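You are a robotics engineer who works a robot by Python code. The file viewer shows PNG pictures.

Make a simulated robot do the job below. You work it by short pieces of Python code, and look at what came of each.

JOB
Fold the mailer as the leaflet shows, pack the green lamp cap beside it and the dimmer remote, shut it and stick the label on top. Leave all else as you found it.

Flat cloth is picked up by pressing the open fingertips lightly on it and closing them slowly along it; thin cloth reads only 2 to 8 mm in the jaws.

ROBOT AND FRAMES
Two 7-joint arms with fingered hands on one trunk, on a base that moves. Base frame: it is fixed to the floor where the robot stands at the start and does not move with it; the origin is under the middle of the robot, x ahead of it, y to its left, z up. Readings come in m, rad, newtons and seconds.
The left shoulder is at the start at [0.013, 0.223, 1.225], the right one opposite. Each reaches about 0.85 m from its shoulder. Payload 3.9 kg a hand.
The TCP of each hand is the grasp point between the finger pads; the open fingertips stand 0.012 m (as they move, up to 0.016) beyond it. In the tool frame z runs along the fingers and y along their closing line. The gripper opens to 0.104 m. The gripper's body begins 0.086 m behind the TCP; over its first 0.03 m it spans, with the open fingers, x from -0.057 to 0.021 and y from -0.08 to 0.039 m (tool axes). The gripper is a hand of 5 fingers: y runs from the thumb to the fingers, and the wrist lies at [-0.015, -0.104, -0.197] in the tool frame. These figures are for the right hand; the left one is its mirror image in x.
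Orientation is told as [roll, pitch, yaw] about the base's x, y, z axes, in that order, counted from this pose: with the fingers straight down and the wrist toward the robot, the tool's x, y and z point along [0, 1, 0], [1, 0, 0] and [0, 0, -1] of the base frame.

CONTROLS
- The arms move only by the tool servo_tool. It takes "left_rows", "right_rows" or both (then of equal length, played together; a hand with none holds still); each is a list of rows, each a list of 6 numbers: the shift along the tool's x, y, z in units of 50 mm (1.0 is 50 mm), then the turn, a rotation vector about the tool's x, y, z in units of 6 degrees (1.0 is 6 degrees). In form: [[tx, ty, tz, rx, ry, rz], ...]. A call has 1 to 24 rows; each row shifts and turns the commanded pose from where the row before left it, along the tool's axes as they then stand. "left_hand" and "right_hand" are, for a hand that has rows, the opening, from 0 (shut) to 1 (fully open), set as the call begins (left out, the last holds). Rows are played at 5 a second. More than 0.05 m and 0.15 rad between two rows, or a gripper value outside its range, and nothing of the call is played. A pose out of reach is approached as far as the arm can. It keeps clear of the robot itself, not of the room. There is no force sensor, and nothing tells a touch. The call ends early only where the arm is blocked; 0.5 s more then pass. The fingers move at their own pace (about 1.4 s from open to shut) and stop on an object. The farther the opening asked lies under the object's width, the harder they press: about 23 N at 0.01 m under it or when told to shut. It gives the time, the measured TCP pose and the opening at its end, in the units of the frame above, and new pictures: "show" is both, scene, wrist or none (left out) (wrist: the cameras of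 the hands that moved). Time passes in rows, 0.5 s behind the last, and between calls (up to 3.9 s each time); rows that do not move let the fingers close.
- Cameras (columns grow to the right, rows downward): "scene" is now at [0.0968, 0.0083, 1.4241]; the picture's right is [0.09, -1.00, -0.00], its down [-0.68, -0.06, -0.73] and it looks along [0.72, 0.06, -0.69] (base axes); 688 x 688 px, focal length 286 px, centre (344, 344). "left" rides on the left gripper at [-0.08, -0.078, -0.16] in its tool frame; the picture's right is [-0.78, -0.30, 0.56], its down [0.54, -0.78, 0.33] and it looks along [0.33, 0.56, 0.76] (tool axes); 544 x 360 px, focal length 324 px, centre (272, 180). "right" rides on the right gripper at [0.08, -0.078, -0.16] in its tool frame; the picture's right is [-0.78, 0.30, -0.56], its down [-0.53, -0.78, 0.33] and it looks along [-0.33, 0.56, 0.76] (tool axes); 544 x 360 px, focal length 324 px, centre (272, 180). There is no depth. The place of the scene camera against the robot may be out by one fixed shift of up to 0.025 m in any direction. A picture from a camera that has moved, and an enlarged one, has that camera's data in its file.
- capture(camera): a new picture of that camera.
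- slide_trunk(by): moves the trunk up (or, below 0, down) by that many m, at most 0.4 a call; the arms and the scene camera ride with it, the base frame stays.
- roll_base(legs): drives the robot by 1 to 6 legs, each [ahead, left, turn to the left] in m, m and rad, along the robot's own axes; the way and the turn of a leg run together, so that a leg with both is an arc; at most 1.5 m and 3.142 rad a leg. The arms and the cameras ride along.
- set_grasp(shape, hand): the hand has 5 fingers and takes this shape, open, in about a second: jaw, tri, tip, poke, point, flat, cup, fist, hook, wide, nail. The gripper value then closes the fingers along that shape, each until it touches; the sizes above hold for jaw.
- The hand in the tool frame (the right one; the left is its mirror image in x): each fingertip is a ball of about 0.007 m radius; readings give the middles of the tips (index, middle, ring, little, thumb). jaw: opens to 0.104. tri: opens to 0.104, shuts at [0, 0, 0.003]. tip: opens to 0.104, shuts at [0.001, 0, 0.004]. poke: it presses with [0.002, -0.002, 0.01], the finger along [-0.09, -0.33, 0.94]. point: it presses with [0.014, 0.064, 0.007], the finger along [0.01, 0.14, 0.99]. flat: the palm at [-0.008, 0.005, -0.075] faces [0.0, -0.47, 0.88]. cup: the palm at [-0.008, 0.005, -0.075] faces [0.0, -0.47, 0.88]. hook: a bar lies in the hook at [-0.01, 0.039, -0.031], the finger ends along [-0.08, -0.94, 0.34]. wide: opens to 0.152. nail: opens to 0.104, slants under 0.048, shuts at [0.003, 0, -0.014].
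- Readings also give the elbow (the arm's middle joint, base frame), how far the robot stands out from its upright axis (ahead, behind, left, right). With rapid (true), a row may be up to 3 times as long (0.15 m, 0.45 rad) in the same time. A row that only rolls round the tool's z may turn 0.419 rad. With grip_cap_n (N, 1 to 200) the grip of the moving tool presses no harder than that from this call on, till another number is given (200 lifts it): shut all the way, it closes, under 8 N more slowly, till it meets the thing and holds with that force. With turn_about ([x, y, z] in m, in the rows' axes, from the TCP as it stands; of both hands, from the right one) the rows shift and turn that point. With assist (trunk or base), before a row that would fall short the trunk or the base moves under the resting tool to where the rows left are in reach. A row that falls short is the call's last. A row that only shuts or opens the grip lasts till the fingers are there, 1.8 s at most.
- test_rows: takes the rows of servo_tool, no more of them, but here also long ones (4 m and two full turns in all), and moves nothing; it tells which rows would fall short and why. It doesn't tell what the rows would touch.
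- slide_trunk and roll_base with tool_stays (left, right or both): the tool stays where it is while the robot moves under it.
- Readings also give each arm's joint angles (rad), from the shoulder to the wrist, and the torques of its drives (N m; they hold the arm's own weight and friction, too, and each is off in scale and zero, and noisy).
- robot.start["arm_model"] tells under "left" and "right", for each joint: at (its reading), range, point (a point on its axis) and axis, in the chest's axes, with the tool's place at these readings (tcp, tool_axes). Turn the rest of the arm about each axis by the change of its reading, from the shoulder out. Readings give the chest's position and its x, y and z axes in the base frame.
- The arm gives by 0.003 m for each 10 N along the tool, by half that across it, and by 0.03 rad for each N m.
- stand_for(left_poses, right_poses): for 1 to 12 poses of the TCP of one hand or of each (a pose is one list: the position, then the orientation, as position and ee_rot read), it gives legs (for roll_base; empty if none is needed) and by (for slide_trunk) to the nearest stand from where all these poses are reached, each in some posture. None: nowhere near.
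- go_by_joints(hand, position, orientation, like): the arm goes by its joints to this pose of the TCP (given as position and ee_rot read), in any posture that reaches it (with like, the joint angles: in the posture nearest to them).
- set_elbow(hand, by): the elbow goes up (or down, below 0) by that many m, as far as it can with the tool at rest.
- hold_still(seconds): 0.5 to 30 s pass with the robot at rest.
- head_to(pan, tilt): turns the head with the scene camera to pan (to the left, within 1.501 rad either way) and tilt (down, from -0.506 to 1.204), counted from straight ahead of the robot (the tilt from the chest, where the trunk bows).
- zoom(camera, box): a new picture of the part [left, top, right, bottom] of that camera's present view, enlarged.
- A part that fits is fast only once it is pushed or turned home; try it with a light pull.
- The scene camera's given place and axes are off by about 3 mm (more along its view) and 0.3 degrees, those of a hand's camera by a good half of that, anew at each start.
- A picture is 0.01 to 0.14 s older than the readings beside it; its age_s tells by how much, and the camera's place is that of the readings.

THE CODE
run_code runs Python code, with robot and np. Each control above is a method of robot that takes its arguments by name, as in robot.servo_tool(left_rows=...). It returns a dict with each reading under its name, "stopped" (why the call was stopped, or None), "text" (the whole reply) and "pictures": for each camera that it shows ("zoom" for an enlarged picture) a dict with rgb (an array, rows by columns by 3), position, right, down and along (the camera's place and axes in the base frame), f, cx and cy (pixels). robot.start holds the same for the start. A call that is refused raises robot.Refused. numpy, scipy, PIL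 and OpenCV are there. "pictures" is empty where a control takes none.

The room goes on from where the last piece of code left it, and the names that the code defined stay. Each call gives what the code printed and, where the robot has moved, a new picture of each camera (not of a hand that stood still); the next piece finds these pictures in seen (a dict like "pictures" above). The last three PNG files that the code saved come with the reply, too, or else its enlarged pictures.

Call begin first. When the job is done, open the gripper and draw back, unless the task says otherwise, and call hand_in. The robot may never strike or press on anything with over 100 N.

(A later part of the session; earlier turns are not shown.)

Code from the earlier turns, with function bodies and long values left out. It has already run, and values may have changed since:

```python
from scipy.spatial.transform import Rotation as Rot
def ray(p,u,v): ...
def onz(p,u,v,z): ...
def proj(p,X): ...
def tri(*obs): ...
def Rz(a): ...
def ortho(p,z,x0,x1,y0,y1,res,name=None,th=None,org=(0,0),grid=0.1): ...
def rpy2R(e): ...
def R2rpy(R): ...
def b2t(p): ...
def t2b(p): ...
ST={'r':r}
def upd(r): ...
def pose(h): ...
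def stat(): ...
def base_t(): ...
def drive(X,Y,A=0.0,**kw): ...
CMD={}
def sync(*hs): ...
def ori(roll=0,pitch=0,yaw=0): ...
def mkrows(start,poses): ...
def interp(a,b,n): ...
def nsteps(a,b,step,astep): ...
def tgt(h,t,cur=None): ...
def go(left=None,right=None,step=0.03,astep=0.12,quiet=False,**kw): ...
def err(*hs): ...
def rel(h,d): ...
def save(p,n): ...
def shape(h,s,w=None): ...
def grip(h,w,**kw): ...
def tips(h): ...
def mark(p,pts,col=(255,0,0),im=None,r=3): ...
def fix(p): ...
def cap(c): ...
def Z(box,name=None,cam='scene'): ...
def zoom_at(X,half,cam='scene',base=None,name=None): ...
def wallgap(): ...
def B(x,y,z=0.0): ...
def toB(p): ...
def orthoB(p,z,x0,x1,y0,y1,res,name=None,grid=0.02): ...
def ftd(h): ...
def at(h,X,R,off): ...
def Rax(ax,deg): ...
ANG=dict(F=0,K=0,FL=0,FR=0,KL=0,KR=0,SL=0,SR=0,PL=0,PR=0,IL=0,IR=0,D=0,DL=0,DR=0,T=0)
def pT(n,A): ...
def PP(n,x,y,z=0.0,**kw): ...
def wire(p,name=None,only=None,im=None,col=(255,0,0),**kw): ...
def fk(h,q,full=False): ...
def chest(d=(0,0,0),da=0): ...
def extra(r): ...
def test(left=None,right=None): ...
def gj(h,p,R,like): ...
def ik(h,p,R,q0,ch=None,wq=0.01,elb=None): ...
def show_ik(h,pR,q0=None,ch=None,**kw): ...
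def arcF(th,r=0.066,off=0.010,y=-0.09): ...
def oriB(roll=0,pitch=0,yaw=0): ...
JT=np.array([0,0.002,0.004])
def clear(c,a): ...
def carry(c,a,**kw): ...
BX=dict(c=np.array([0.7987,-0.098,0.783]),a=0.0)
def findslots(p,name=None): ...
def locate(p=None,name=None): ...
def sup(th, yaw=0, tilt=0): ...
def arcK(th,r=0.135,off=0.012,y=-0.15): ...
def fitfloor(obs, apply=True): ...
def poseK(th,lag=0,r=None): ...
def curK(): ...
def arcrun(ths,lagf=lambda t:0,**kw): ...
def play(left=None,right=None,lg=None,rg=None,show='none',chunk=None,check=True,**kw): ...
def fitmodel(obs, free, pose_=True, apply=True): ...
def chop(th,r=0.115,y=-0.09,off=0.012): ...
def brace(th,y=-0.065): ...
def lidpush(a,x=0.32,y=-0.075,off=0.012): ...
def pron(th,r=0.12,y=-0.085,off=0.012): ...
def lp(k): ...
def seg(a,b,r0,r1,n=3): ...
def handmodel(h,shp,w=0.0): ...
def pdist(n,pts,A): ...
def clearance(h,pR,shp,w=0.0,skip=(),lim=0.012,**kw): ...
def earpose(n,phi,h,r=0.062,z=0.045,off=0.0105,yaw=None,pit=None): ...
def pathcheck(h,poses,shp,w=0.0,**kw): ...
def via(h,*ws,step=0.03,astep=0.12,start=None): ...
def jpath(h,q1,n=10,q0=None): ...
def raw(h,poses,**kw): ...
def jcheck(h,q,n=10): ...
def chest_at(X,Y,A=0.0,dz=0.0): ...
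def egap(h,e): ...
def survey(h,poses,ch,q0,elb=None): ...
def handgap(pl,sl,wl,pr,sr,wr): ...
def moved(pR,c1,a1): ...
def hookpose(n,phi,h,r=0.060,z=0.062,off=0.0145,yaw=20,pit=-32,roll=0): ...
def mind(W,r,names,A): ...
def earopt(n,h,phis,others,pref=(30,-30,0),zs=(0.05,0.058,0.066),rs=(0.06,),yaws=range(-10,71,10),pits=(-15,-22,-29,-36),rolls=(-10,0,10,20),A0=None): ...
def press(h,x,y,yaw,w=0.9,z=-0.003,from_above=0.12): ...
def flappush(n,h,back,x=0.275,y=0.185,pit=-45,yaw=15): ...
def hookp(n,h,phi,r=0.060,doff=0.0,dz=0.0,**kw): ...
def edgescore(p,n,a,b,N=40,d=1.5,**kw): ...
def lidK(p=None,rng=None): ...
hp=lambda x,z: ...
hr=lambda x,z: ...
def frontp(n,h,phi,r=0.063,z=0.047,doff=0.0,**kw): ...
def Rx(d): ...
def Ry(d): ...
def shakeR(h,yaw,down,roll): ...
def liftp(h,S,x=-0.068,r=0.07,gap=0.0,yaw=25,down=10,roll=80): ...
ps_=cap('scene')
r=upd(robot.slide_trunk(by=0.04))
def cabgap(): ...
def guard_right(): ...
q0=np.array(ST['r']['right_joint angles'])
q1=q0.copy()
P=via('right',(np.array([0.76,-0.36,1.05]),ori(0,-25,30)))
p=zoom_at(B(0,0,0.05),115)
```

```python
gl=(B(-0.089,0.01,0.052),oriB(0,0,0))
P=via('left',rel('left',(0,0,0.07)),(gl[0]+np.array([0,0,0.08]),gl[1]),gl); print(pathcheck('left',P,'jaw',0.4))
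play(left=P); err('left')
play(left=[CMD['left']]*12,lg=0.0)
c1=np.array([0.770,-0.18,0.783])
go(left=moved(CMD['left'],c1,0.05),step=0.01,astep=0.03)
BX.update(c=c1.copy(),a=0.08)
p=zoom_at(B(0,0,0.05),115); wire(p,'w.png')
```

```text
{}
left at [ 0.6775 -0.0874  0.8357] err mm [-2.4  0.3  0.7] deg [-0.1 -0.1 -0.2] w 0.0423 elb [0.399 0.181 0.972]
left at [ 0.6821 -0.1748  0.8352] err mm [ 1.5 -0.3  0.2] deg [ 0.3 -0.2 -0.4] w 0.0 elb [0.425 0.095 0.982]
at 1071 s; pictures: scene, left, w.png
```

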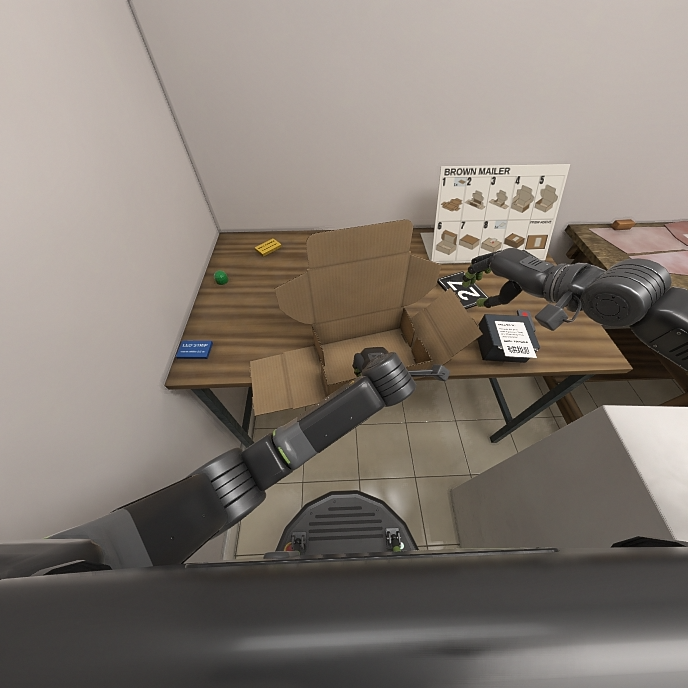

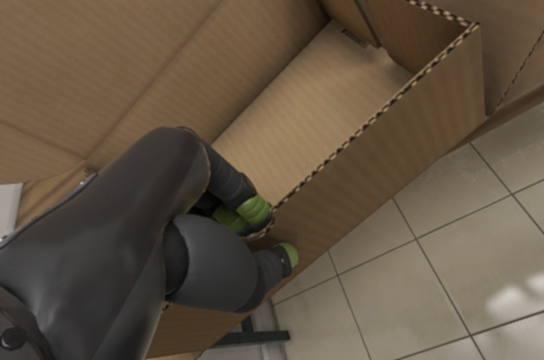

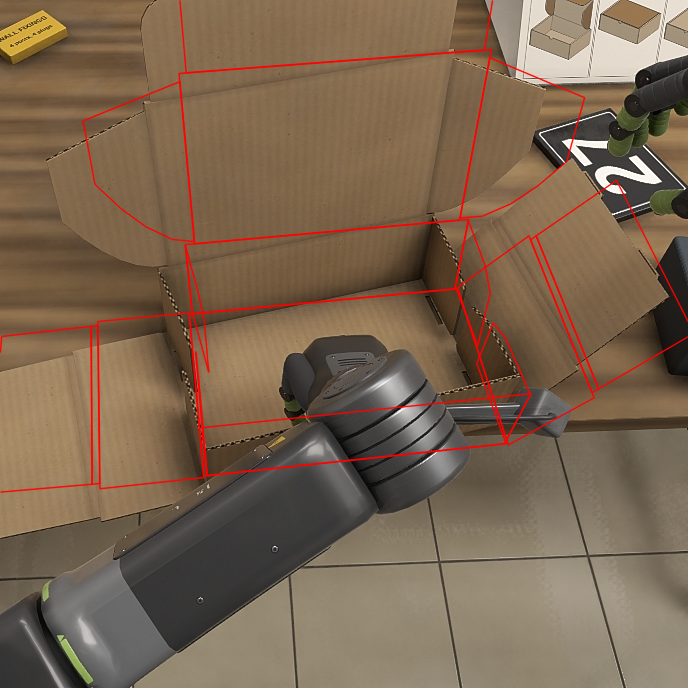

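```python
go(left=rel('left',(0.028,0.006,0)),step=0.008)
play(left=[CMD['left']]*3,lg=0.45)
go(left=rel('left',(0,0,0.08)),quiet=True)
go(left=(np.array([0.68,0.10,0.98]),ori(0,-25,-15)))
BX.update(c=np.array([0.796,-0.156,0.783]),a=0.25)
p=zoom_at(B(0,0,0.05),115); wire(p,'w.png'); save(p,'z.png')
```

```text
left at [ 0.7086 -0.1686  0.8351] err mm [-0.  -0.1  0.1] deg [ 0.3 -0.1 -0.3] w 0.0 elb [0.462 0.112 1.   ]
left elbow gap 0.020 -> 0.043
left elbow gap 0.010 -> 0.035
STOPPED: stopped in row 1 (left hand): the arm was blocked; the commanded pose is now the measured one
left p [0.6859 0.0429 0.9648] rpy [ -0.6 -20.  -11.3] w 0.0469 jaw elb [0.351 0.318 1.013] q [0.173, 0.632, -0.62, 2.306, 0.023, -1.201, 0.738]
right p [ 0.7569 -0.3611  1.0508] rpy [  0.3 -25.   29.8] w 0.0314 jaw elb [ 0.352 -0.62   1.178] q [0.475, 1.234, -0.592, 2.019, 1.117, -0.543, 0.168]
base [ 0.2737 -0.0919] 0.0 chest [ 0.2438 -0.0931  1.2751] t 1081.7 out [0.533, 0.301, 0.482, 0.607] trunk [-0.39, 0.001]
Traceback (most recent call last):
  File "code159", line 4, in <module>
    go(left=(np.array([0.68,0.10,0.98]),ori(0,-25,-15)))
    ~~^^^^^^^^^^^^^^^^^^^^^^^^^^^^^^^^^^^^^^^^^^^^^^^^^^
  File "code11", line 41, in go
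    r=play(**{h:interp(CMD[h],T[h],n) for h in T},**kw)
  File "code75", line 36, in play
    sync(*P.keys()); stat(); raise RuntimeError('stopped')
                             ^^^^^^^^^^^^^^^^^^^^^^^^^^^^^
RuntimeError: stopped
at 1082 s; pictures: scene, left
```

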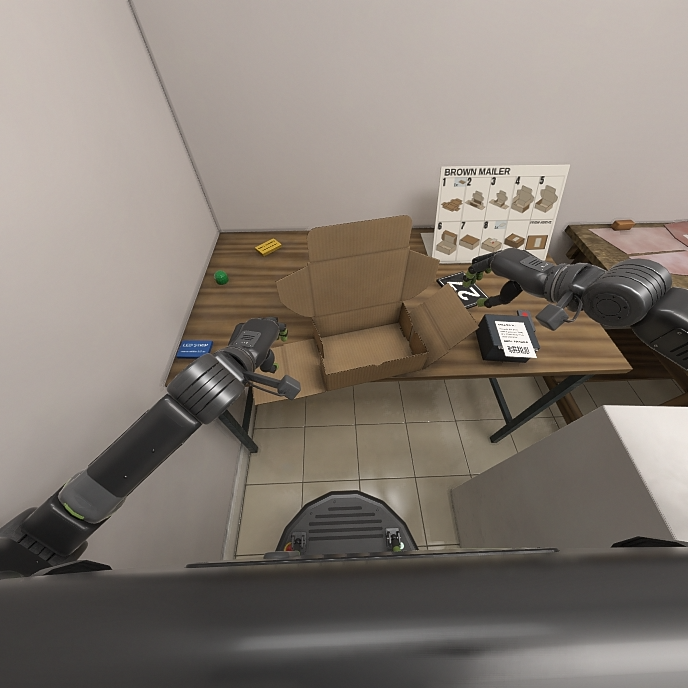

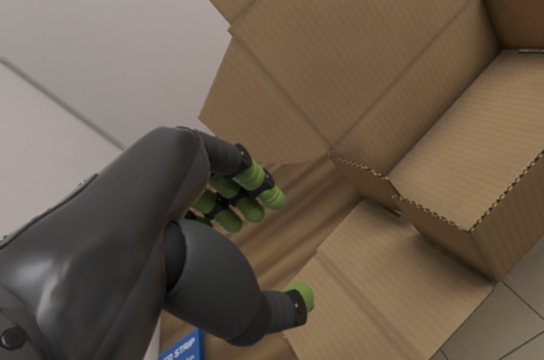

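```python
r=upd(robot.set_elbow(hand='left',by=-0.06)); print(r.get('stopped'),extra(r),wallgap()); sync('left'); stat(); print(np.round(r['left_joint torques'],1))
GL={'min':0.075,'stop':0.035}
def guard_left():
    k=0
    while wallgap()<GL['min'] and k<2:
        g=wallgap(); upd(robot.set_elbow(hand='left',by=-0.04)); k+=1
        print('left elbow gap %.3f -> %.3f'%(g,wallgap()))
        if wallgap()<g+0.004: break
    if wallgap()<GL['stop']: raise RuntimeError('elbow near wall')
def plen(a,b): return np.linalg.norm(a[0]-b[0])+0.25*Rot.from_matrix(a[1].T@b[1]).magnitude()
def play(left=None,right=None,lg=None,rg=None,show='none',chunk=None,check=True,**kw):
    P={h:list(v) for h,v in (('left',left),('right',right)) if v}
    if lg is not None and 'left' not in P: P['left']=[CMD['left']]
    if rg is not None and 'right' not in P: P['right']=[CMD['right']]
    n=max(len(v) for v in P.values())
    for h in P: P[h]+= [P[h][-1]]*(n-len(P[h]))
    if check:
        bad=test(**P)
        if bad: print(bad); raise RuntimeError('would fall short')
    i=0
    while i<len(next(iter(P.values()))):
        m=chunk or 24
        if chunk is None and 'left' in P:
            lim=max(0.010,(wallgap()-0.025)/1.2)
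            if plen(CMD['left'],P['left'][i])>lim*1.05:
                for h in P: P[h].insert(i,interp(CMD[h],P[h][i],2)[0])
                continue
            s=0; prev=CMD['left']; k=0
            for q in P['left'][i:i+24]:
                s+=plen(prev,q); prev=q
                if s>lim and k>0: break
                k+=1
            m=min(m,k)
        a=dict(kw)
        for h in P: a[h+'_rows']=mkrows(CMD[h],P[h][i:i+m])
        if lg is not None: a['left_hand']=float(lg)
        if rg is not None: a['right_hand']=float(rg)
        r=upd(robot.servo_tool(**a))
        if r.get('stopped'):
            sync(*P.keys()); stat(); raise RuntimeError('stopped')
        e=extra(r)
        if e:
            print('NOTE',e)
            if any('short' in (str(k)+str(v)) or 'reach' in str(k) for k,v in e.items()):
                sync(*P.keys()); raise RuntimeError('fell short')
        for h in P: CMD[h]=P[h][i:i+m][-1]
        i+=m
        if 'left' in P: guard_left()
        if 'right' in P: guard_right()
    return ST['r']
BX.update(c=np.array([0.796,-0.156,0.783]),a=0.25)
p=zoom_at(B(0,0,0.05),115); wire(p,'w.png'); save(p,'z.png')
```

```text
None {} 0.12711511862866076
left p [0.6857 0.0426 0.9649] rpy [ -0.6 -20.  -11.3] w 0.0469 jaw elb [0.291 0.193 0.954] q [-0.047, 0.202, -0.265, 2.306, 0.038, -1.216, 0.194]
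right p [ 0.7557 -0.3604  1.0508] rpy [  0.3 -25.   29.8] w 0.0314 jaw elb [ 0.352 -0.62   1.178] q [0.475, 1.234, -0.592, 2.018, 1.117, -0.543, 0.168]
base [ 0.2737 -0.0919] 0.0 chest [ 0.2435 -0.0932  1.2751] t 1082.9 out [0.533, 0.302, 0.344, 0.607] trunk [-0.39, 0.001]
[ 4.8  1.2  0.2  6.3 -0.4  1.2 -0.1]
at 1083 s; pictures: scene, w.png, z.png
```

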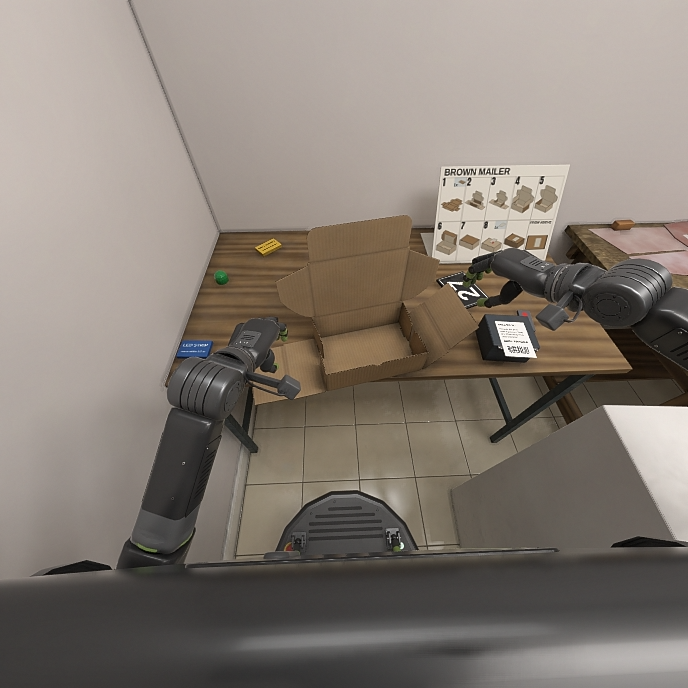

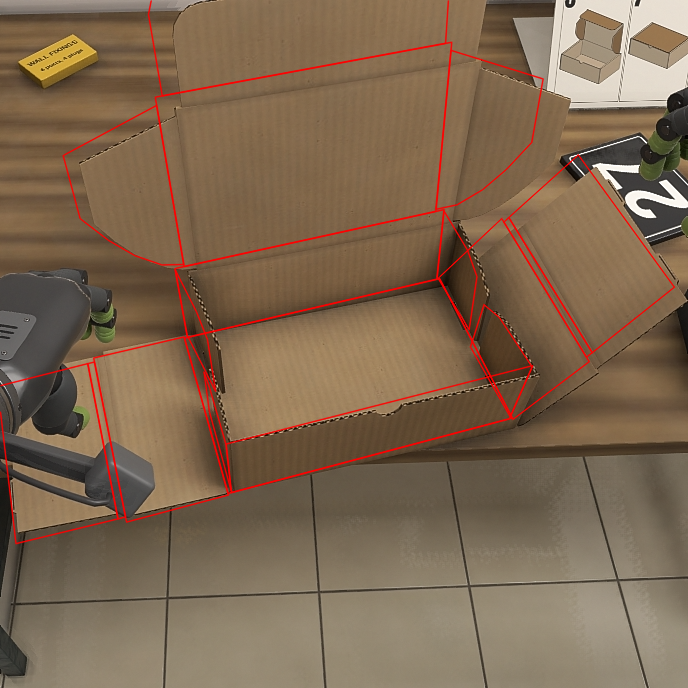

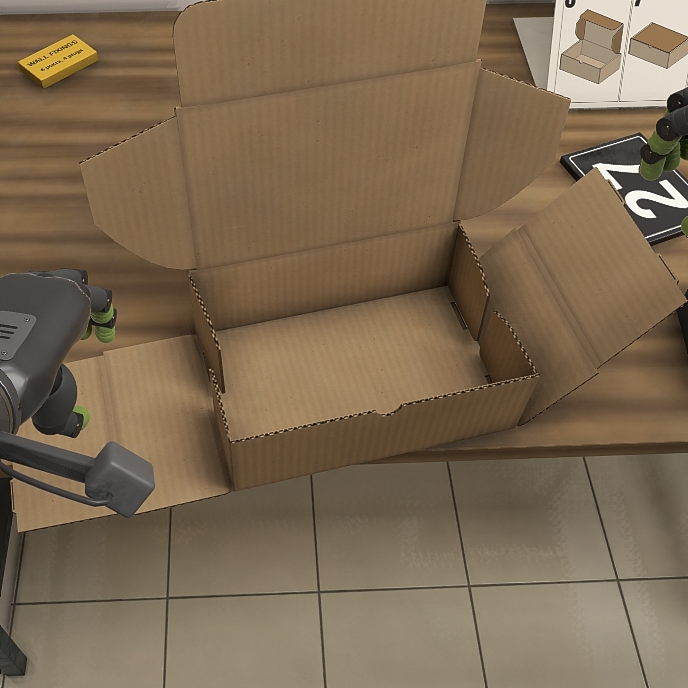

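```python
fitmodel([(p,232,442,'F',-0.176,0.132),(p,538,374,'F',-0.176,-0.132),(p,211,370,'FL',-0.158,0.2145),(p,496,312,'FR',-0.158,-0.2145),(p,191,271,'K',0.1755,0.132),(p,459,222,'K',0.1755,-0.132),(p,223,391,'KL',0.091,0.2145),(p,478,342,'KR',0.091,-0.2145),(p,20,531,'IL',-0.082,0.317),(p,104,351,'SL',0.089,0.2245),(p,598,371,'SR',-0.089,-0.2245),(p,597,167,'IR',0.082,-0.317),(p,80,164,'DL',0.311,0.2025),(p,570,100,'DR',0.311,-0.2025),(p,174,108,'D',0.345,0.1235),(p,480,59,'D',0.345,-0.1235)],['F','FL','FR','K','KL','KR','D','DR','SR'])
hr=lambda x,z,y=-0.035,yaw=62: at('right',B(x,y,z),oriB(0,0,yaw),JT)
print(clearance('right',hr(0.005,0.007),'jaw',0.9,lim=0.02))
survey('right',[hr(0.005,0.2),hr(0.005,0.0)],chest(),ST['r']['right_joint angles'])
kw=dict(yaw=15,down=5,roll=85)
u0=liftp('left',0,x=-0.115,gap=0.008,**kw); u1=liftp('left',0,x=-0.064,gap=0.008,**kw)
L=[liftp('left',S,x=np.interp(S,[0,10,25],[-0.064,-0.064,-0.060]),gap=np.interp(S,[0,10,30],[0.003,0.002,0]),**kw) for S in np.arange(0,93,4)]
print(u1[0]); survey('left',[u0,u1,L[10],L[-1]],chest(),[-0.3,0.1,-0.2,1.5,0.7,0.7,0.6])
```

```text
c [ 0.7939 -0.1631  0.783 ] a 0.2074 {'F': np.float64(88.7), 'FL': np.float64(90.4), 'FR': np.float64(91.9), 'K': np.float64(85.9), 'KL': np.float64(97.5), 'KR': np.float64(91.9), 'D': np.float64(-0.9), 'DR': np.float64(19.1), 'SR': np.float64(50.8)} res [2.4 2.1 1.1 1.1 3.  3.2 2.7 0.5 1.6 0.6 1.7 2.1 1.1 1.  0.4 0.3]
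{'floor': (0, (6, 54, 4)), 'K': (11, (-46, 58, -58)), 'D': (19, (-47, 47, -65)), 'table': 3}
[ 1.01  0.5  -0.91  1.35  1.41 -1.28 -0.69] 0.0 0.0 elb [ 0.538 -0.461  1.13 ] gap 0.133 wr [ 0.791 -0.303  1.184]
[ 0.8   0.32 -0.94  0.89  1.4  -0.99 -1.12] 0.0 0.0 elb [ 0.517 -0.406  1.065] gap 0.118 wr [ 0.791 -0.303  0.984]
[0.6858 0.0246 0.762 ]
[-0.2  -0.32 -0.19  0.94  0.75  1.17  0.67] 0.0 0.0 elb [0.242 0.025 0.968] gap 0.295 wr [ 0.432 -0.078  0.755]
[-0.06 -0.31 -0.15  0.84  0.78  1.14  0.66] 0.0 0.0 elb [0.284 0.029 0.964] gap 0.291 wr [ 0.482 -0.067  0.755]
[-0.18 -0.35 -0.17  1.17  0.81  1.    0.47] 0.0 0.0 elb [0.247 0.015 0.971] gap 0.305 wr [ 0.488 -0.076  0.811]
[-0.14 -0.35 -0.37  1.18  1.    1.12  0.29] 0.0 0.0 elb [0.261 0.011 0.971] gap 0.309 wr [ 0.499 -0.127  0.844]
at 1083 s; pictures: none, as the robot has not moved
```

```python
drive(0.322,-0.09,0.0); sync(); shape('left','poke')
P=via('right',hr(-0.01,0.2),hr(0.0,0.03)); print(pathcheck('right',P,'jaw',0.3,lim=0.02),test(right=P)); play(right=P)
play(right=[CMD['right']]*5,rg=0.9)
go(right=hr(0.003,0.012),quiet=True); go(right=hr(0.003,-0.003),step=0.004)
mid_=(u0[0]+np.array([0.03,0.03,0.10]),u0[1])
q=show_ik('left',mid_,[-0.4,0.0,-0.2,1.7,0.8,0.8,0.4],elb=(0.22,0.12,0.95))
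P=jpath('left',q,16); print(test(left=P),pathcheck('left',P,'poke',lim=0.04)); print(np.array([x[0] for x in P[::3]]).round(3))
stat()
```

```text
{} {}
right at [ 0.8057 -0.1975  0.7927] err mm [2.3 1.2 8.7] deg [ 0.7 -0.8 -0.1] w 0.0932 elb [ 0.534 -0.455  1.059]
left q [-0.41 -0.11 -0.47  1.55  1.13  1.11  0.24] err 0.0 0.0 elbow [0.22  0.091 0.972] wrist [ 0.462 -0.048  0.855]
{'left hand would fall short': "row 13 (row 13: the arm would meet the robot's body; short by 0.028 m and 0.14 rad; another posture of the arm reaches the last pose; with assist the robot looks for a place from which the rows are in reach)"} {}
[[ 0.742  0.013  0.96 ]
 [ 0.749 -0.06   0.964]
 [ 0.751 -0.088  0.976]
 [ 0.75  -0.069  0.97 ]
 [ 0.73  -0.017  0.928]
 [ 0.669  0.043  0.859]]
left p [0.7331 0.0456 0.965 ] rpy [ -0.5 -19.9 -11.3] w 0.0 poke elb [0.34  0.199 0.952] q [-0.045, 0.202, -0.269, 2.306, 0.033, -1.216, 0.197]
right p [ 0.8057 -0.1975  0.7927] rpy [-0.5 -0.9 73.8] w 0.0932 jaw elb [ 0.534 -0.455  1.059] q [0.717, 0.49, -1.018, 1.216, 1.386, -0.911, -0.939]
base [ 0.3228 -0.0893] -0.009 chest [ 0.2922 -0.0887  1.2767] t 1093.8 out [0.548, 0.302, 0.346, 0.443] trunk [-0.39, 0.001]
at 1094 s; pictures: scene, right, left
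```

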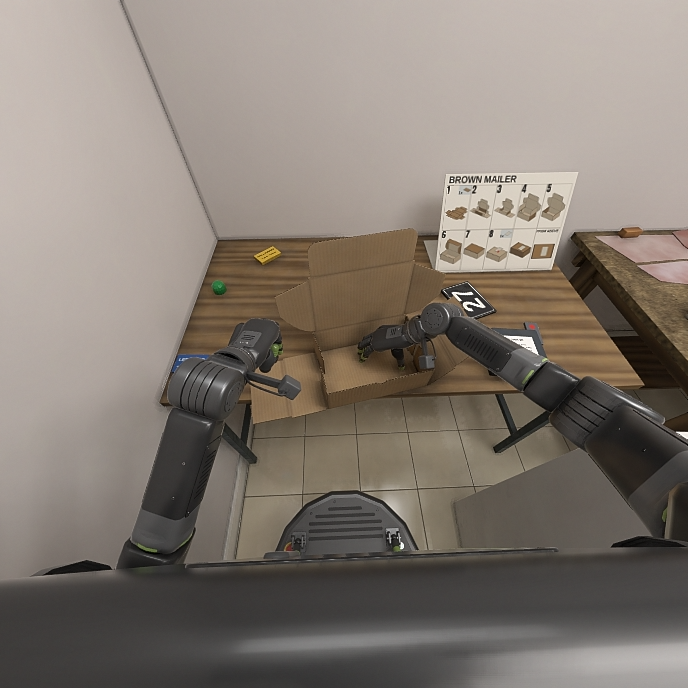

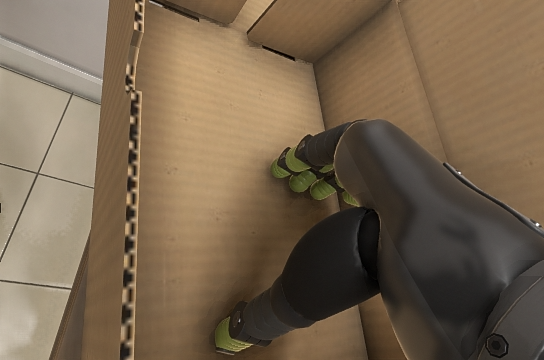

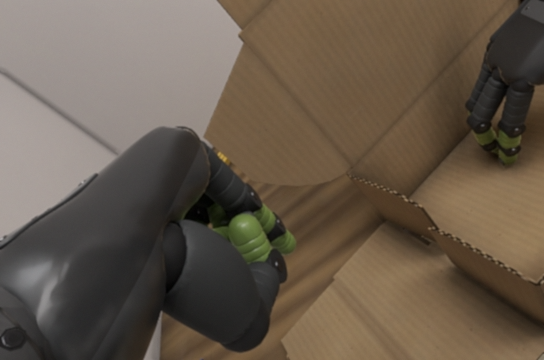

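```python
for yaw in (35,45):
    kw=dict(yaw=yaw,down=5,roll=85)
    u0=liftp('left',0,x=-0.112,gap=0.010,**kw); u1=liftp('left',0,x=-0.066,gap=0.010,**kw)
    L=[liftp('left',S,x=np.interp(S,[0,10,25],[-0.066,-0.066,-0.062]),gap=np.interp(S,[0,10,30],[0.004,0.003,0]),**kw) for S in np.arange(0,93,4)]
    print(yaw,clearance('left',u1,'poke'))
    for i in (2,5,10,22): print('  ',i*4,clearance('left',L[i],'poke',SL=i*4))
    survey('left',[u0,u1,L[10],L[-1]],chest(),[-0.3,0.1,-0.2,1.5,0.9,0.7,0.4],elb=(0.22,0.16,0.95))
    mid_=(u0[0]+np.array([0.04,0.04,0.10]),u0[1])
    q=show_ik('left',mid_,[-0.4,0.0,-0.2,1.7,0.8,0.6,0.4],elb=(0.22,0.18,0.95))
    P=jpath('left',q,16); P2=via('left',(u0[0]+np.array([0,0.01,0.05]),u0[1]),u0,u1,start=P[-1]); print(test(left=P),test(left=P+P2),pathcheck('left',P+P2,'poke',lim=0.02))
```

```text
35 {'SL': (4, (-13, 0, -39)), 'PL': (4, (-5, 11, -26)), 'IL': (3, (-6, 16, -40))}
   8 {'SL': (2, (-4, 5, -11)), 'PL': (0, (-5, 11, -26)), 'IL': (0, (-5, 11, -26))}
   20 {'SL': (2, (-3, 0, 3)), 'PL': (4, (-5, 11, -26)), 'IL': (4, (-5, 11, -26))}
   40 {'SL': (0, (-3, 0, 3)), 'PL': (8, (-4, 5, -11)), 'IL': (9, (-13, 0, -39))}
   88 {'FL': (6, (-3, 0, 3)), 'SL': (0, (-3, 0, 3))}
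[-0.34  0.02 -0.52  1.17  0.9   1.04  0.7 ] 0.0 0.0 elb [0.241 0.132 0.962] gap 0.188 wr [ 0.416 -0.001  0.753]
[-0.24  0.02 -0.49  1.13  0.93  0.98  0.7 ] 0.0 0.0 elb [0.272 0.132 0.955] gap 0.188 wr [0.461 0.009 0.753]
[-0.33  0.04 -0.5   1.42  1.05  0.88  0.47] 0.0 0.0 elb [0.244 0.14  0.961] gap 0.18 wr [0.467 0.    0.811]
[-0.29 -0.01 -0.61  1.48  1.16  0.92  0.27] 0.0 0.0 elb [0.256 0.121 0.959] gap 0.199 wr [ 0.478 -0.051  0.844]
left q [-0.46  0.1  -0.4   1.67  1.09  0.74  0.39] err 0.0 0.0 elbow [0.206 0.159 0.976] wrist [0.456 0.039 0.853]
{} {} {'SL': 4, 'PL': 4, 'IL': 3}
45 {'SL': (4, (-13, 0, -39)), 'PL': (4, (-5, 11, -26)), 'IL': (0, (-6, 16, -40))}
   8 {'SL': (2, (-4, 5, -11)), 'PL': (1, (-5, 11, -26)), 'IL': (-1, (-6, 16, -40))}
   20 {'SL': (2, (-3, 0, 3)), 'PL': (4, (-13, 0, -39)), 'IL': (3, (-13, 0, -39))}
   40 {'SL': (0, (-3, 0, 3)), 'PL': (8, (-4, 5, -11)), 'IL': (9, (-13, 0, -39))}
   88 {'FL': (6, (-3, 0, 3)), 'SL': (0, (-3, 0, 3))}
[-0.36  0.1  -0.5   1.22  0.76  0.9   0.83] 0.0 0.0 elb [0.236 0.158 0.965] gap 0.162 wr [0.417 0.039 0.753]
[-0.27  0.07 -0.43  1.17  0.72  0.82  0.87] 0.0 0.0 elb [0.263 0.151 0.957] gap 0.169 wr [0.462 0.048 0.753]
[-0.37  0.07 -0.39  1.47  0.8   0.66  0.68] 0.0 0.0 elb [0.232 0.15  0.965] gap 0.17 wr [0.468 0.04  0.811]
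[-0.35  0.01 -0.48  1.54  0.97  0.66  0.43] 0.0 0.0 elb [0.238 0.13  0.963] gap 0.19 wr [ 0.479 -0.012  0.844]
left q [-0.48  0.16 -0.33  1.7   0.93  0.55  0.59] err 0.0 0.0 elbow [0.201 0.18  0.98 ] wrist [0.457 0.079 0.853]
{} {} {'IL': 0, 'SL': 4, 'PL': 4}
at 1094 s; pictures: scene
```

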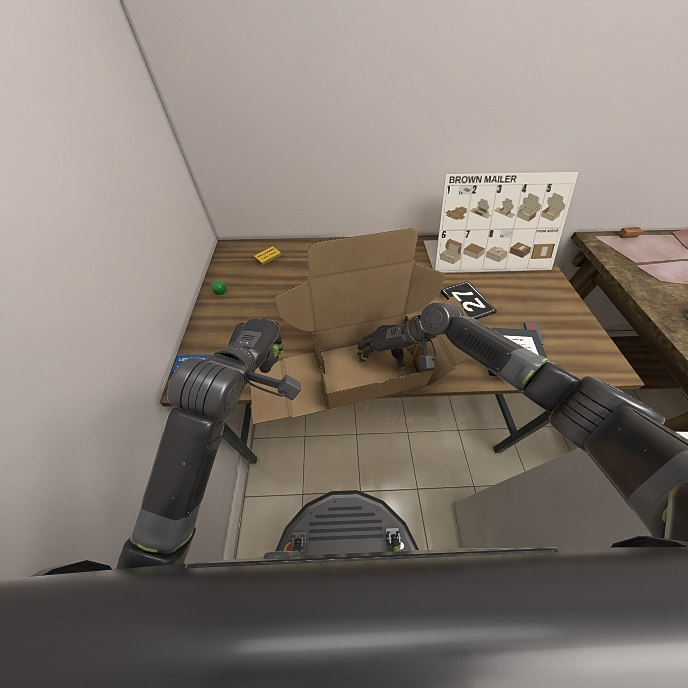

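```python
kw=dict(yaw=40,down=5,roll=85)
u0=liftp('left',0,x=-0.112,gap=0.011,**kw); u1=liftp('left',0,x=-0.066,gap=0.011,**kw)
L=[liftp('left',S,x=np.interp(S,[0,10,25],[-0.066,-0.066,-0.062]),gap=np.interp(S,[0,10,30],[0.004,0.003,0]),**kw) for S in np.arange(0,93,4)]
mid_=(u0[0]+np.array([0.04,0.04,0.10]),u0[1])
q=show_ik('left',mid_,[-0.4,0.0,-0.2,1.7,0.8,0.6,0.4],elb=(0.22,0.18,0.95))
def jwalk(h,q,n=24):
    q0=np.array(ST['r'][h+'_joint angles']); P=jpath(h,q,n)
    for k,pR in enumerate(P):
        play(**{h:[pR]},check=False)
        if k%3==2: print(k,np.round(ST['r'][h+'_joint angles'],2),'plan',np.round(q0+(q-q0)*(k+1)/n,2)[4:],round(wallgap() if h=='left' else cabgap(),3))
print(test(left=jpath('left',q,24)))
jwalk('left',q); stat()
```

```text
left q [-0.47  0.12 -0.36  1.69  1.02  0.64  0.48] err 0.0 0.0 elbow [0.203 0.169 0.978] wrist [0.456 0.059 0.852]
{}
2 [-0.09  0.22 -0.29  2.22  0.17 -0.97  0.25] plan [ 0.16 -0.98  0.23] 0.121
5 [-0.13  0.23 -0.32  2.14  0.26 -0.73  0.34] plan [ 0.28 -0.75  0.27] 0.113
8 [-0.19  0.2  -0.33  2.07  0.35 -0.51  0.37] plan [ 0.4  -0.52  0.3 ] 0.126
11 [-0.25  0.18 -0.34  1.99  0.46 -0.27  0.41] plan [ 0.52 -0.29  0.34] 0.131
14 [-0.3   0.17 -0.34  1.91  0.55 -0.04  0.48] plan [ 0.65 -0.05  0.37] 0.136
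17 [-0.37  0.12 -0.32  1.83  0.62  0.17  0.55] plan [0.77 0.18 0.41] 0.153
20 [-0.43  0.07 -0.28  1.76  0.68  0.35  0.62] plan [0.89 0.41 0.45] 0.168
23 [-0.51 -0.02 -0.22  1.68  0.73  0.52  0.68] plan [1.02 0.64 0.48] 0.195
left p [0.682  0.0569 0.8566] rpy [-85.2  -4.9  61.5] w 0.0 poke elb [0.195 0.125 0.984] q [-0.506, -0.016, -0.216, 1.682, 0.73, 0.522, 0.675]
right p [ 0.8066 -0.1972  0.7937] rpy [-0.6 -1.  73.9] w 0.0928 jaw elb [ 0.534 -0.45   1.056] q [0.717, 0.49, -1.018, 1.215, 1.386, -0.909, -0.941]
base [ 0.3228 -0.0893] -0.009 chest [ 0.2917 -0.0888  1.2764] t 1112.6 out [0.548, 0.302, 0.278, 0.443] trunk [-0.39, 0.001]
at 1113 s; pictures: scene, left
```

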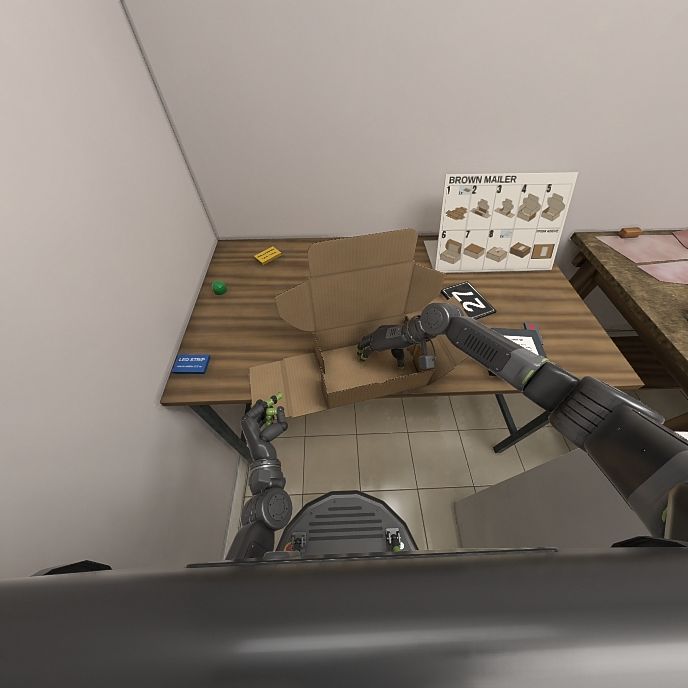

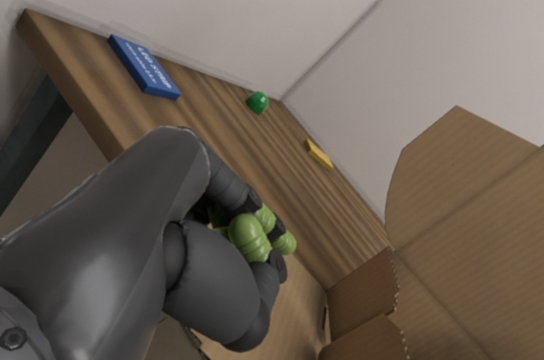

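```python
P=via('left',(u0[0]+np.array([0,0.01,0.05]),u0[1]),u0,u1); print(test(left=P+L))
play(left=P); err('left')
play(left=L[:12]); err('left','right')
p=zoom_at(B(0.0,0.10,0.06),75); wire(p,'w.png',SL=44)
```

```text
{}
left at [0.6829 0.029  0.7594] err mm [-1.4  3.5  0.4] deg [-0.2 -0.2 -0. ] w 0.0 elb [0.258 0.124 0.958]
left at [0.6902 0.0163 0.8214] err mm [-0.5  2.  -0.1] deg [-0.1  0.   0. ] w 0.0 elb [0.228 0.123 0.965]
right at [ 0.8064 -0.1969  0.7937] err mm [3.  1.8 9.7] deg [ 0.8 -0.9 -0.2] w 0.0921 elb [ 0.536 -0.452  1.058]
at 1118 s; pictures: scene, left, w.png
```

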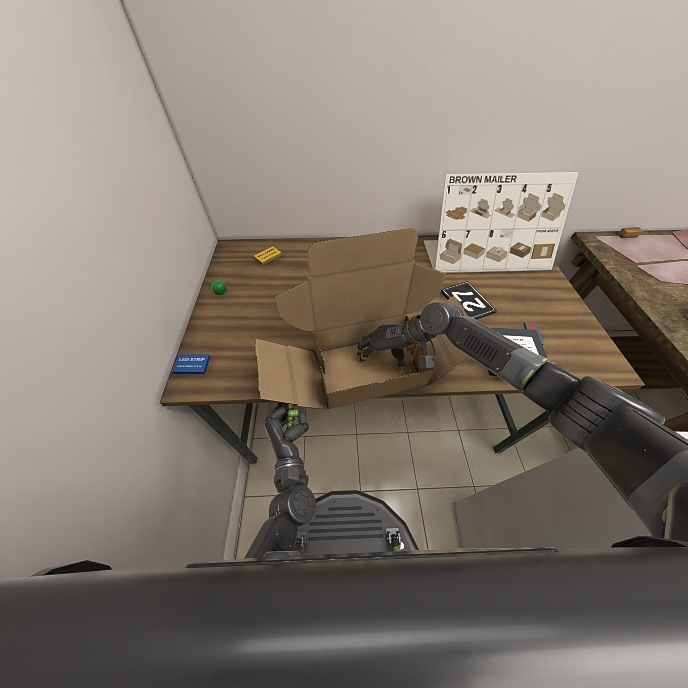

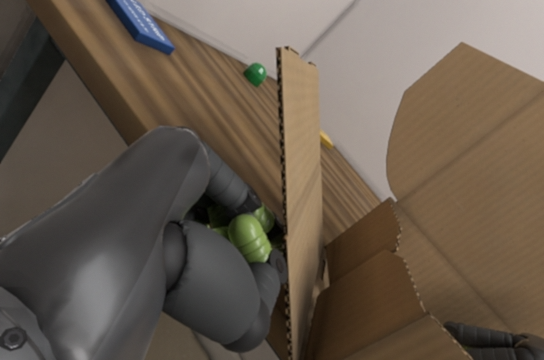

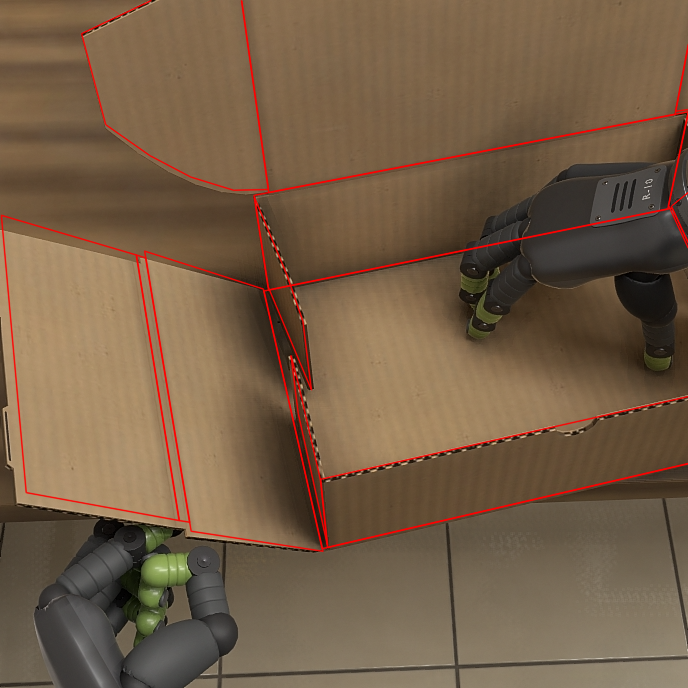

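```python
play(left=L[12:]); err('left','right'); print(ftd('left')[0],toB(tips('left')[0]).round(4))
p=zoom_at(B(0.0,0.11,0.08),60); wire(p,'w.png',SL=90); save(p,'z.png')
pl=cap('left'); zl=Z([272,120,544,300],'zl.png','left')
```

```text
left at [ 0.7016 -0.0335  0.8516] err mm [0.7 0.7 0.8] deg [-0.2 -0.2  0.1] w 0.0 elb [0.242 0.122 0.96 ]
right at [ 0.8065 -0.197   0.7937] err mm [3.1 1.7 9.7] deg [ 0.7 -0.9 -0.2] w 0.0927 elb [ 0.537 -0.456  1.061]
[-0.0018 -0.0002  0.0023] [-0.0619  0.144   0.0702]
at 1121 s; pictures: scene, left, w.png, z.png, zl.png
```

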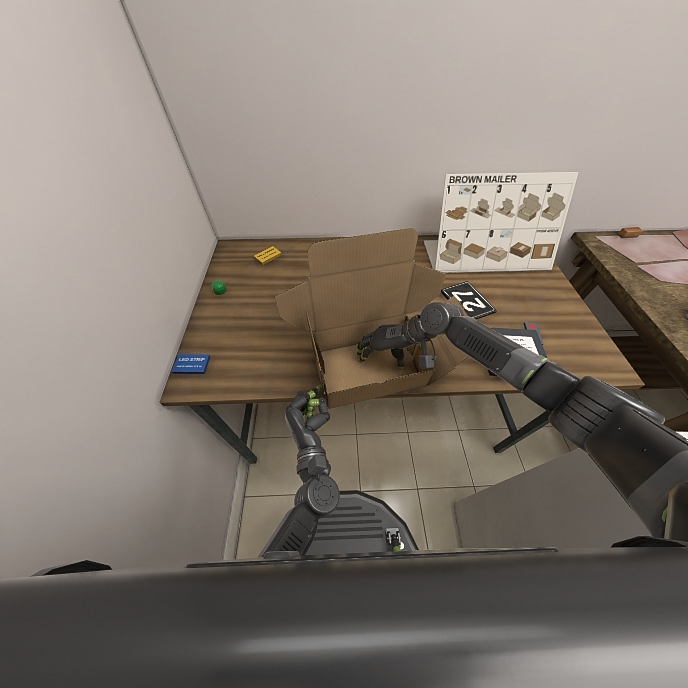

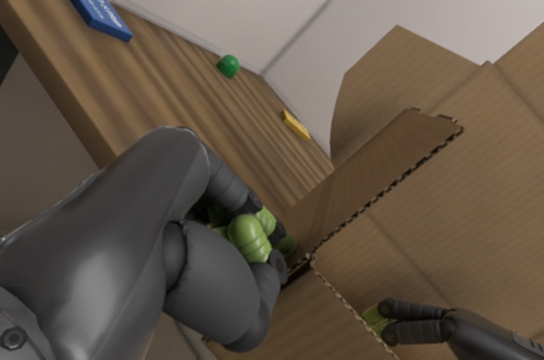

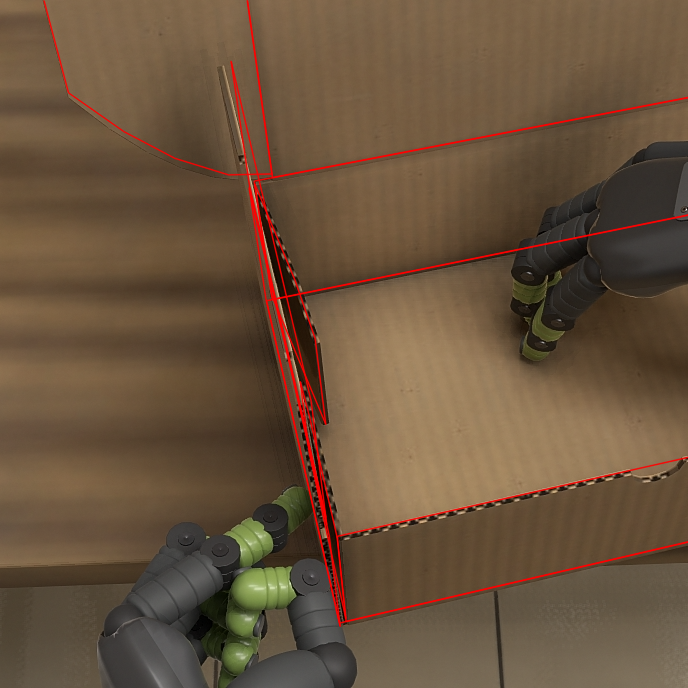

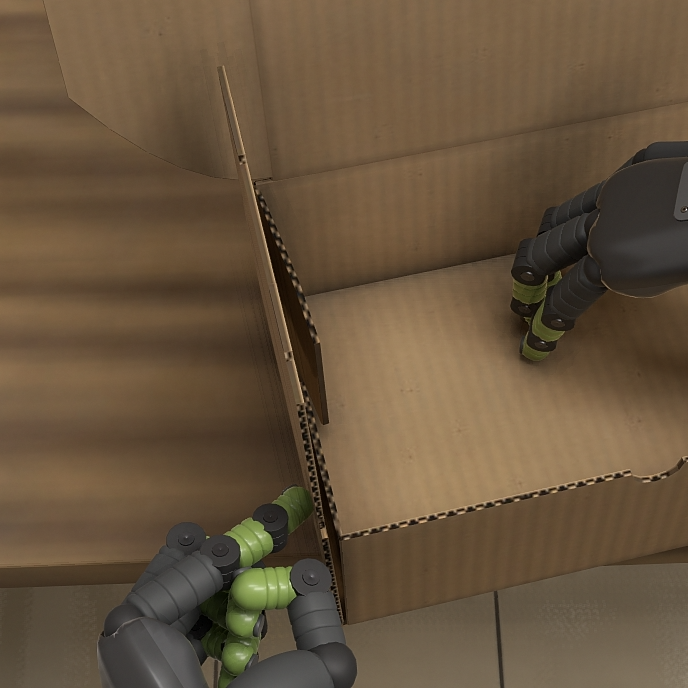

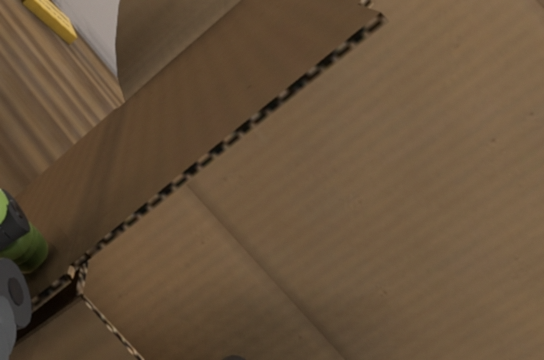

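```python
play(left=[liftp('left',S,x=-0.062,**kw) for S in np.arange(87,34,-5)])
go(left=rel('left',(-0.05,0.01,0.0)),quiet=True); go(left=rel('left',(0,0.02,0.05)))
ANG['SL']=52
p=zoom_at(B(0.0,0.12,0.08),80); wire(p,'w.png')
tp=(np.array([0.68,0.10,1.02]),ori(0,-25,-45))
q=show_ik('left',tp,[-0.1,0.2,0.1,2.2,0.8,-1.2,-0.2],elb=(0.33,0.2,0.95))
P=jpath('left',q,24); print(test(left=P),pathcheck('left',P,'poke',lim=0.04)); print(np.array([x[0] for x in P[::3]]).round(3)); stat()
```

```text
left at [0.6395 0.053  0.8655] err mm [-0.2  4.3  1.3] deg [-0.1  0.  -0. ] w 0.0 elb [0.184 0.2   0.992]
left q [-0.05  0.23  0.31  2.35  1.06 -1.48 -0.57] err 0.0 0.0 elbow [0.335 0.215 0.958] wrist [0.565 0.236 1.155]
{} {'SL': 35, 'PL': 28, 'IL': -10}
[[0.655 0.045 0.871]
 [0.694 0.033 0.895]
 [0.72  0.025 0.922]
 [0.734 0.022 0.948]
 [0.737 0.025 0.971]
 [0.73  0.034 0.989]
 [0.716 0.051 1.003]
 [0.696 0.076 1.012]]
left p [0.6395 0.053  0.8655] rpy [-85.   -4.9  61.4] w 0.0 poke elb [0.184 0.2   0.992] q [-0.541, 0.222, -0.471, 1.765, 1.103, 0.768, 0.424]
right p [ 0.8063 -0.1973  0.7937] rpy [-0.7 -0.9 73.7] w 0.0912 jaw elb [ 0.533 -0.453  1.06 ] q [0.719, 0.49, -1.019, 1.216, 1.384, -0.911, -0.935]
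base [ 0.3228 -0.0893] -0.009 chest [ 0.292  -0.0888  1.2756] t 1125.2 out [0.548, 0.303, 0.354, 0.443] trunk [-0.39, 0.001]
at 1125 s; pictures: scene, left, w.png
```

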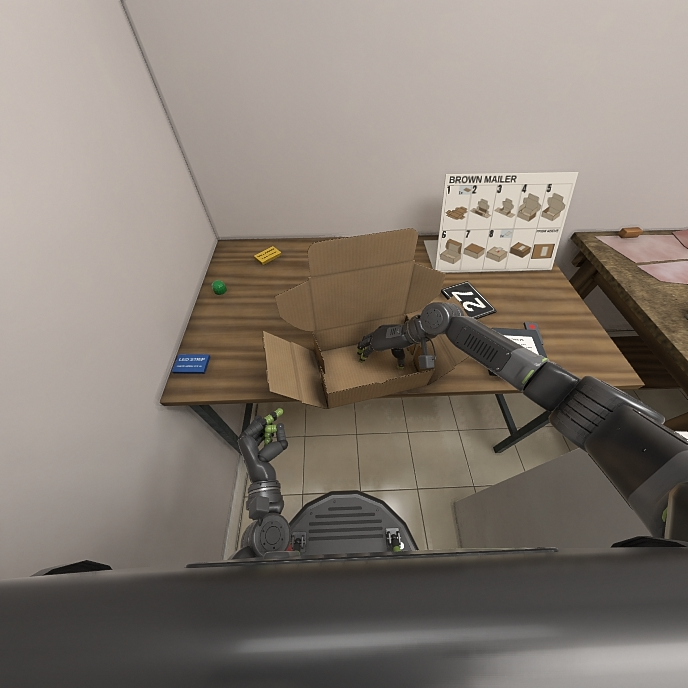

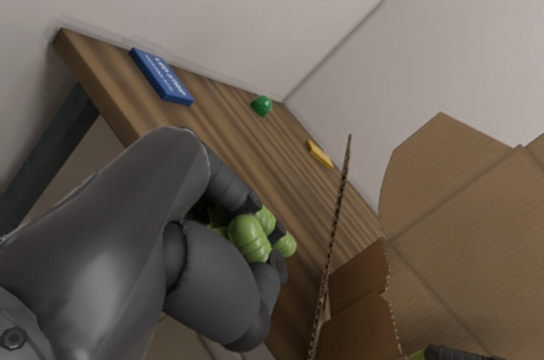

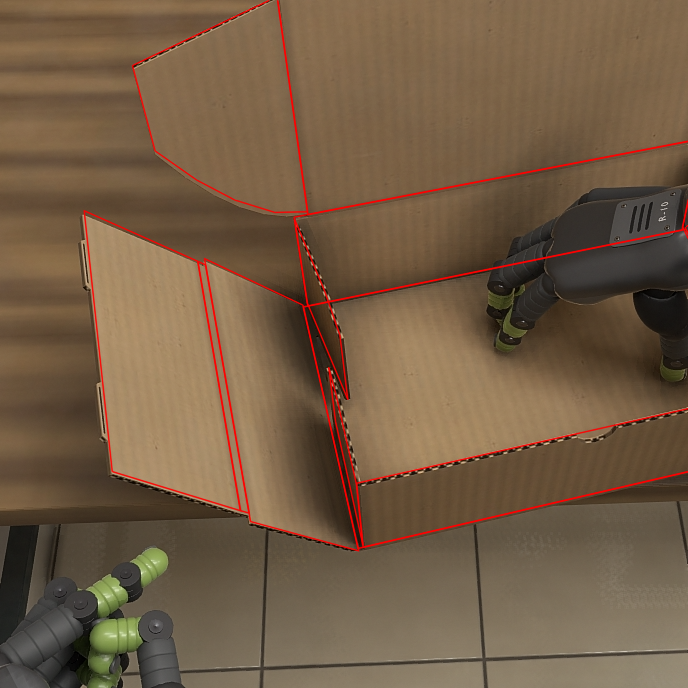

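```python
def outgap(): return 0.388-(base_t()[1]+ST['r']['stands out'][2])
go(left=rel('left',(0.01,0.05,0.085)),step=0.015); print(np.round(ST['r']['left_joint angles'],2),outgap())
q=show_ik('left',tp,[-0.1,0.2,0.1,2.2,0.8,-1.2,-0.2],elb=(0.33,0.2,0.95))
P=jpath('left',q,24); pc=pathcheck('left',P,'poke',lim=0.04); tb=test(left=P); print(tb,pc)
if not tb and min(pc.values(),default=99)>15:
    jwalk('left',q); stat()
```

```text
left at [0.6485 0.1008 0.9502] err mm [-1.3  2.1  1. ] deg [-0.2 -0.1 -0. ] w 0.0 elb [0.155 0.214 1.013]
[-0.66  0.26 -0.29  2.11  1.35  0.56  0.18] 0.11028556597459493
left q [-0.05  0.23  0.31  2.35  1.06 -1.48 -0.57] err 0.0 0.0 elbow [0.335 0.215 0.958] wrist [0.565 0.236 1.155]
{} {'IL': 36}
2 [-0.58  0.33 -0.26  2.14  1.38  0.38  0.04] plan [1.31 0.3  0.09] 0.081
left elbow gap 0.071 -> 0.096
5 [-0.52  0.28 -0.15  2.17  1.28  0.07  0.01] plan [ 1.27  0.05 -0.01] 0.096
8 [-0.44  0.28 -0.08  2.2   1.22 -0.18 -0.07] plan [ 1.24 -0.21 -0.1 ] 0.094
11 [-0.36  0.35 -0.05  2.23  1.17 -0.36 -0.11] plan [ 1.2  -0.46 -0.2 ] 0.075
left elbow gap 0.064 -> 0.189
14 [-0.28  0.17  0.12  2.26  1.17 -0.78 -0.34] plan [ 1.17 -0.72 -0.29] 0.128
left elbow gap 0.062 -> 0.187
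17 [-0.15 -0.02  0.3   2.29  1.1  -1.22 -0.53] plan [ 1.13 -0.97 -0.38] 0.187
20 [-0.13  0.24  0.23  2.32  1.1  -1.21 -0.48] plan [ 1.09 -1.22 -0.48] 0.106
left elbow gap 0.070 -> 0.142
23 [-0.05  0.21  0.32  2.36  1.06 -1.49 -0.58] plan [ 1.06 -1.48 -0.57] 0.111
left p [0.6799 0.0978 1.02  ] rpy [ -0.2 -25.3 -45. ] w 0.0 poke elb [0.336 0.209 0.959] q [-0.054, 0.208, 0.316, 2.356, 1.056, -1.494, -0.583]
right p [ 0.8064 -0.1967  0.7939] rpy [-0.5 -0.7 73.8] w 0.0913 jaw elb [ 0.535 -0.451  1.058] q [0.717, 0.492, -1.019, 1.218, 1.384, -0.913, -0.935]
base [ 0.3228 -0.0893] -0.009 chest [ 0.2926 -0.0863  1.2749] t 1149.5 out [0.549, 0.302, 0.381, 0.442] trunk [-0.39, 0.001]
at 1150 s; pictures: scene, left
```

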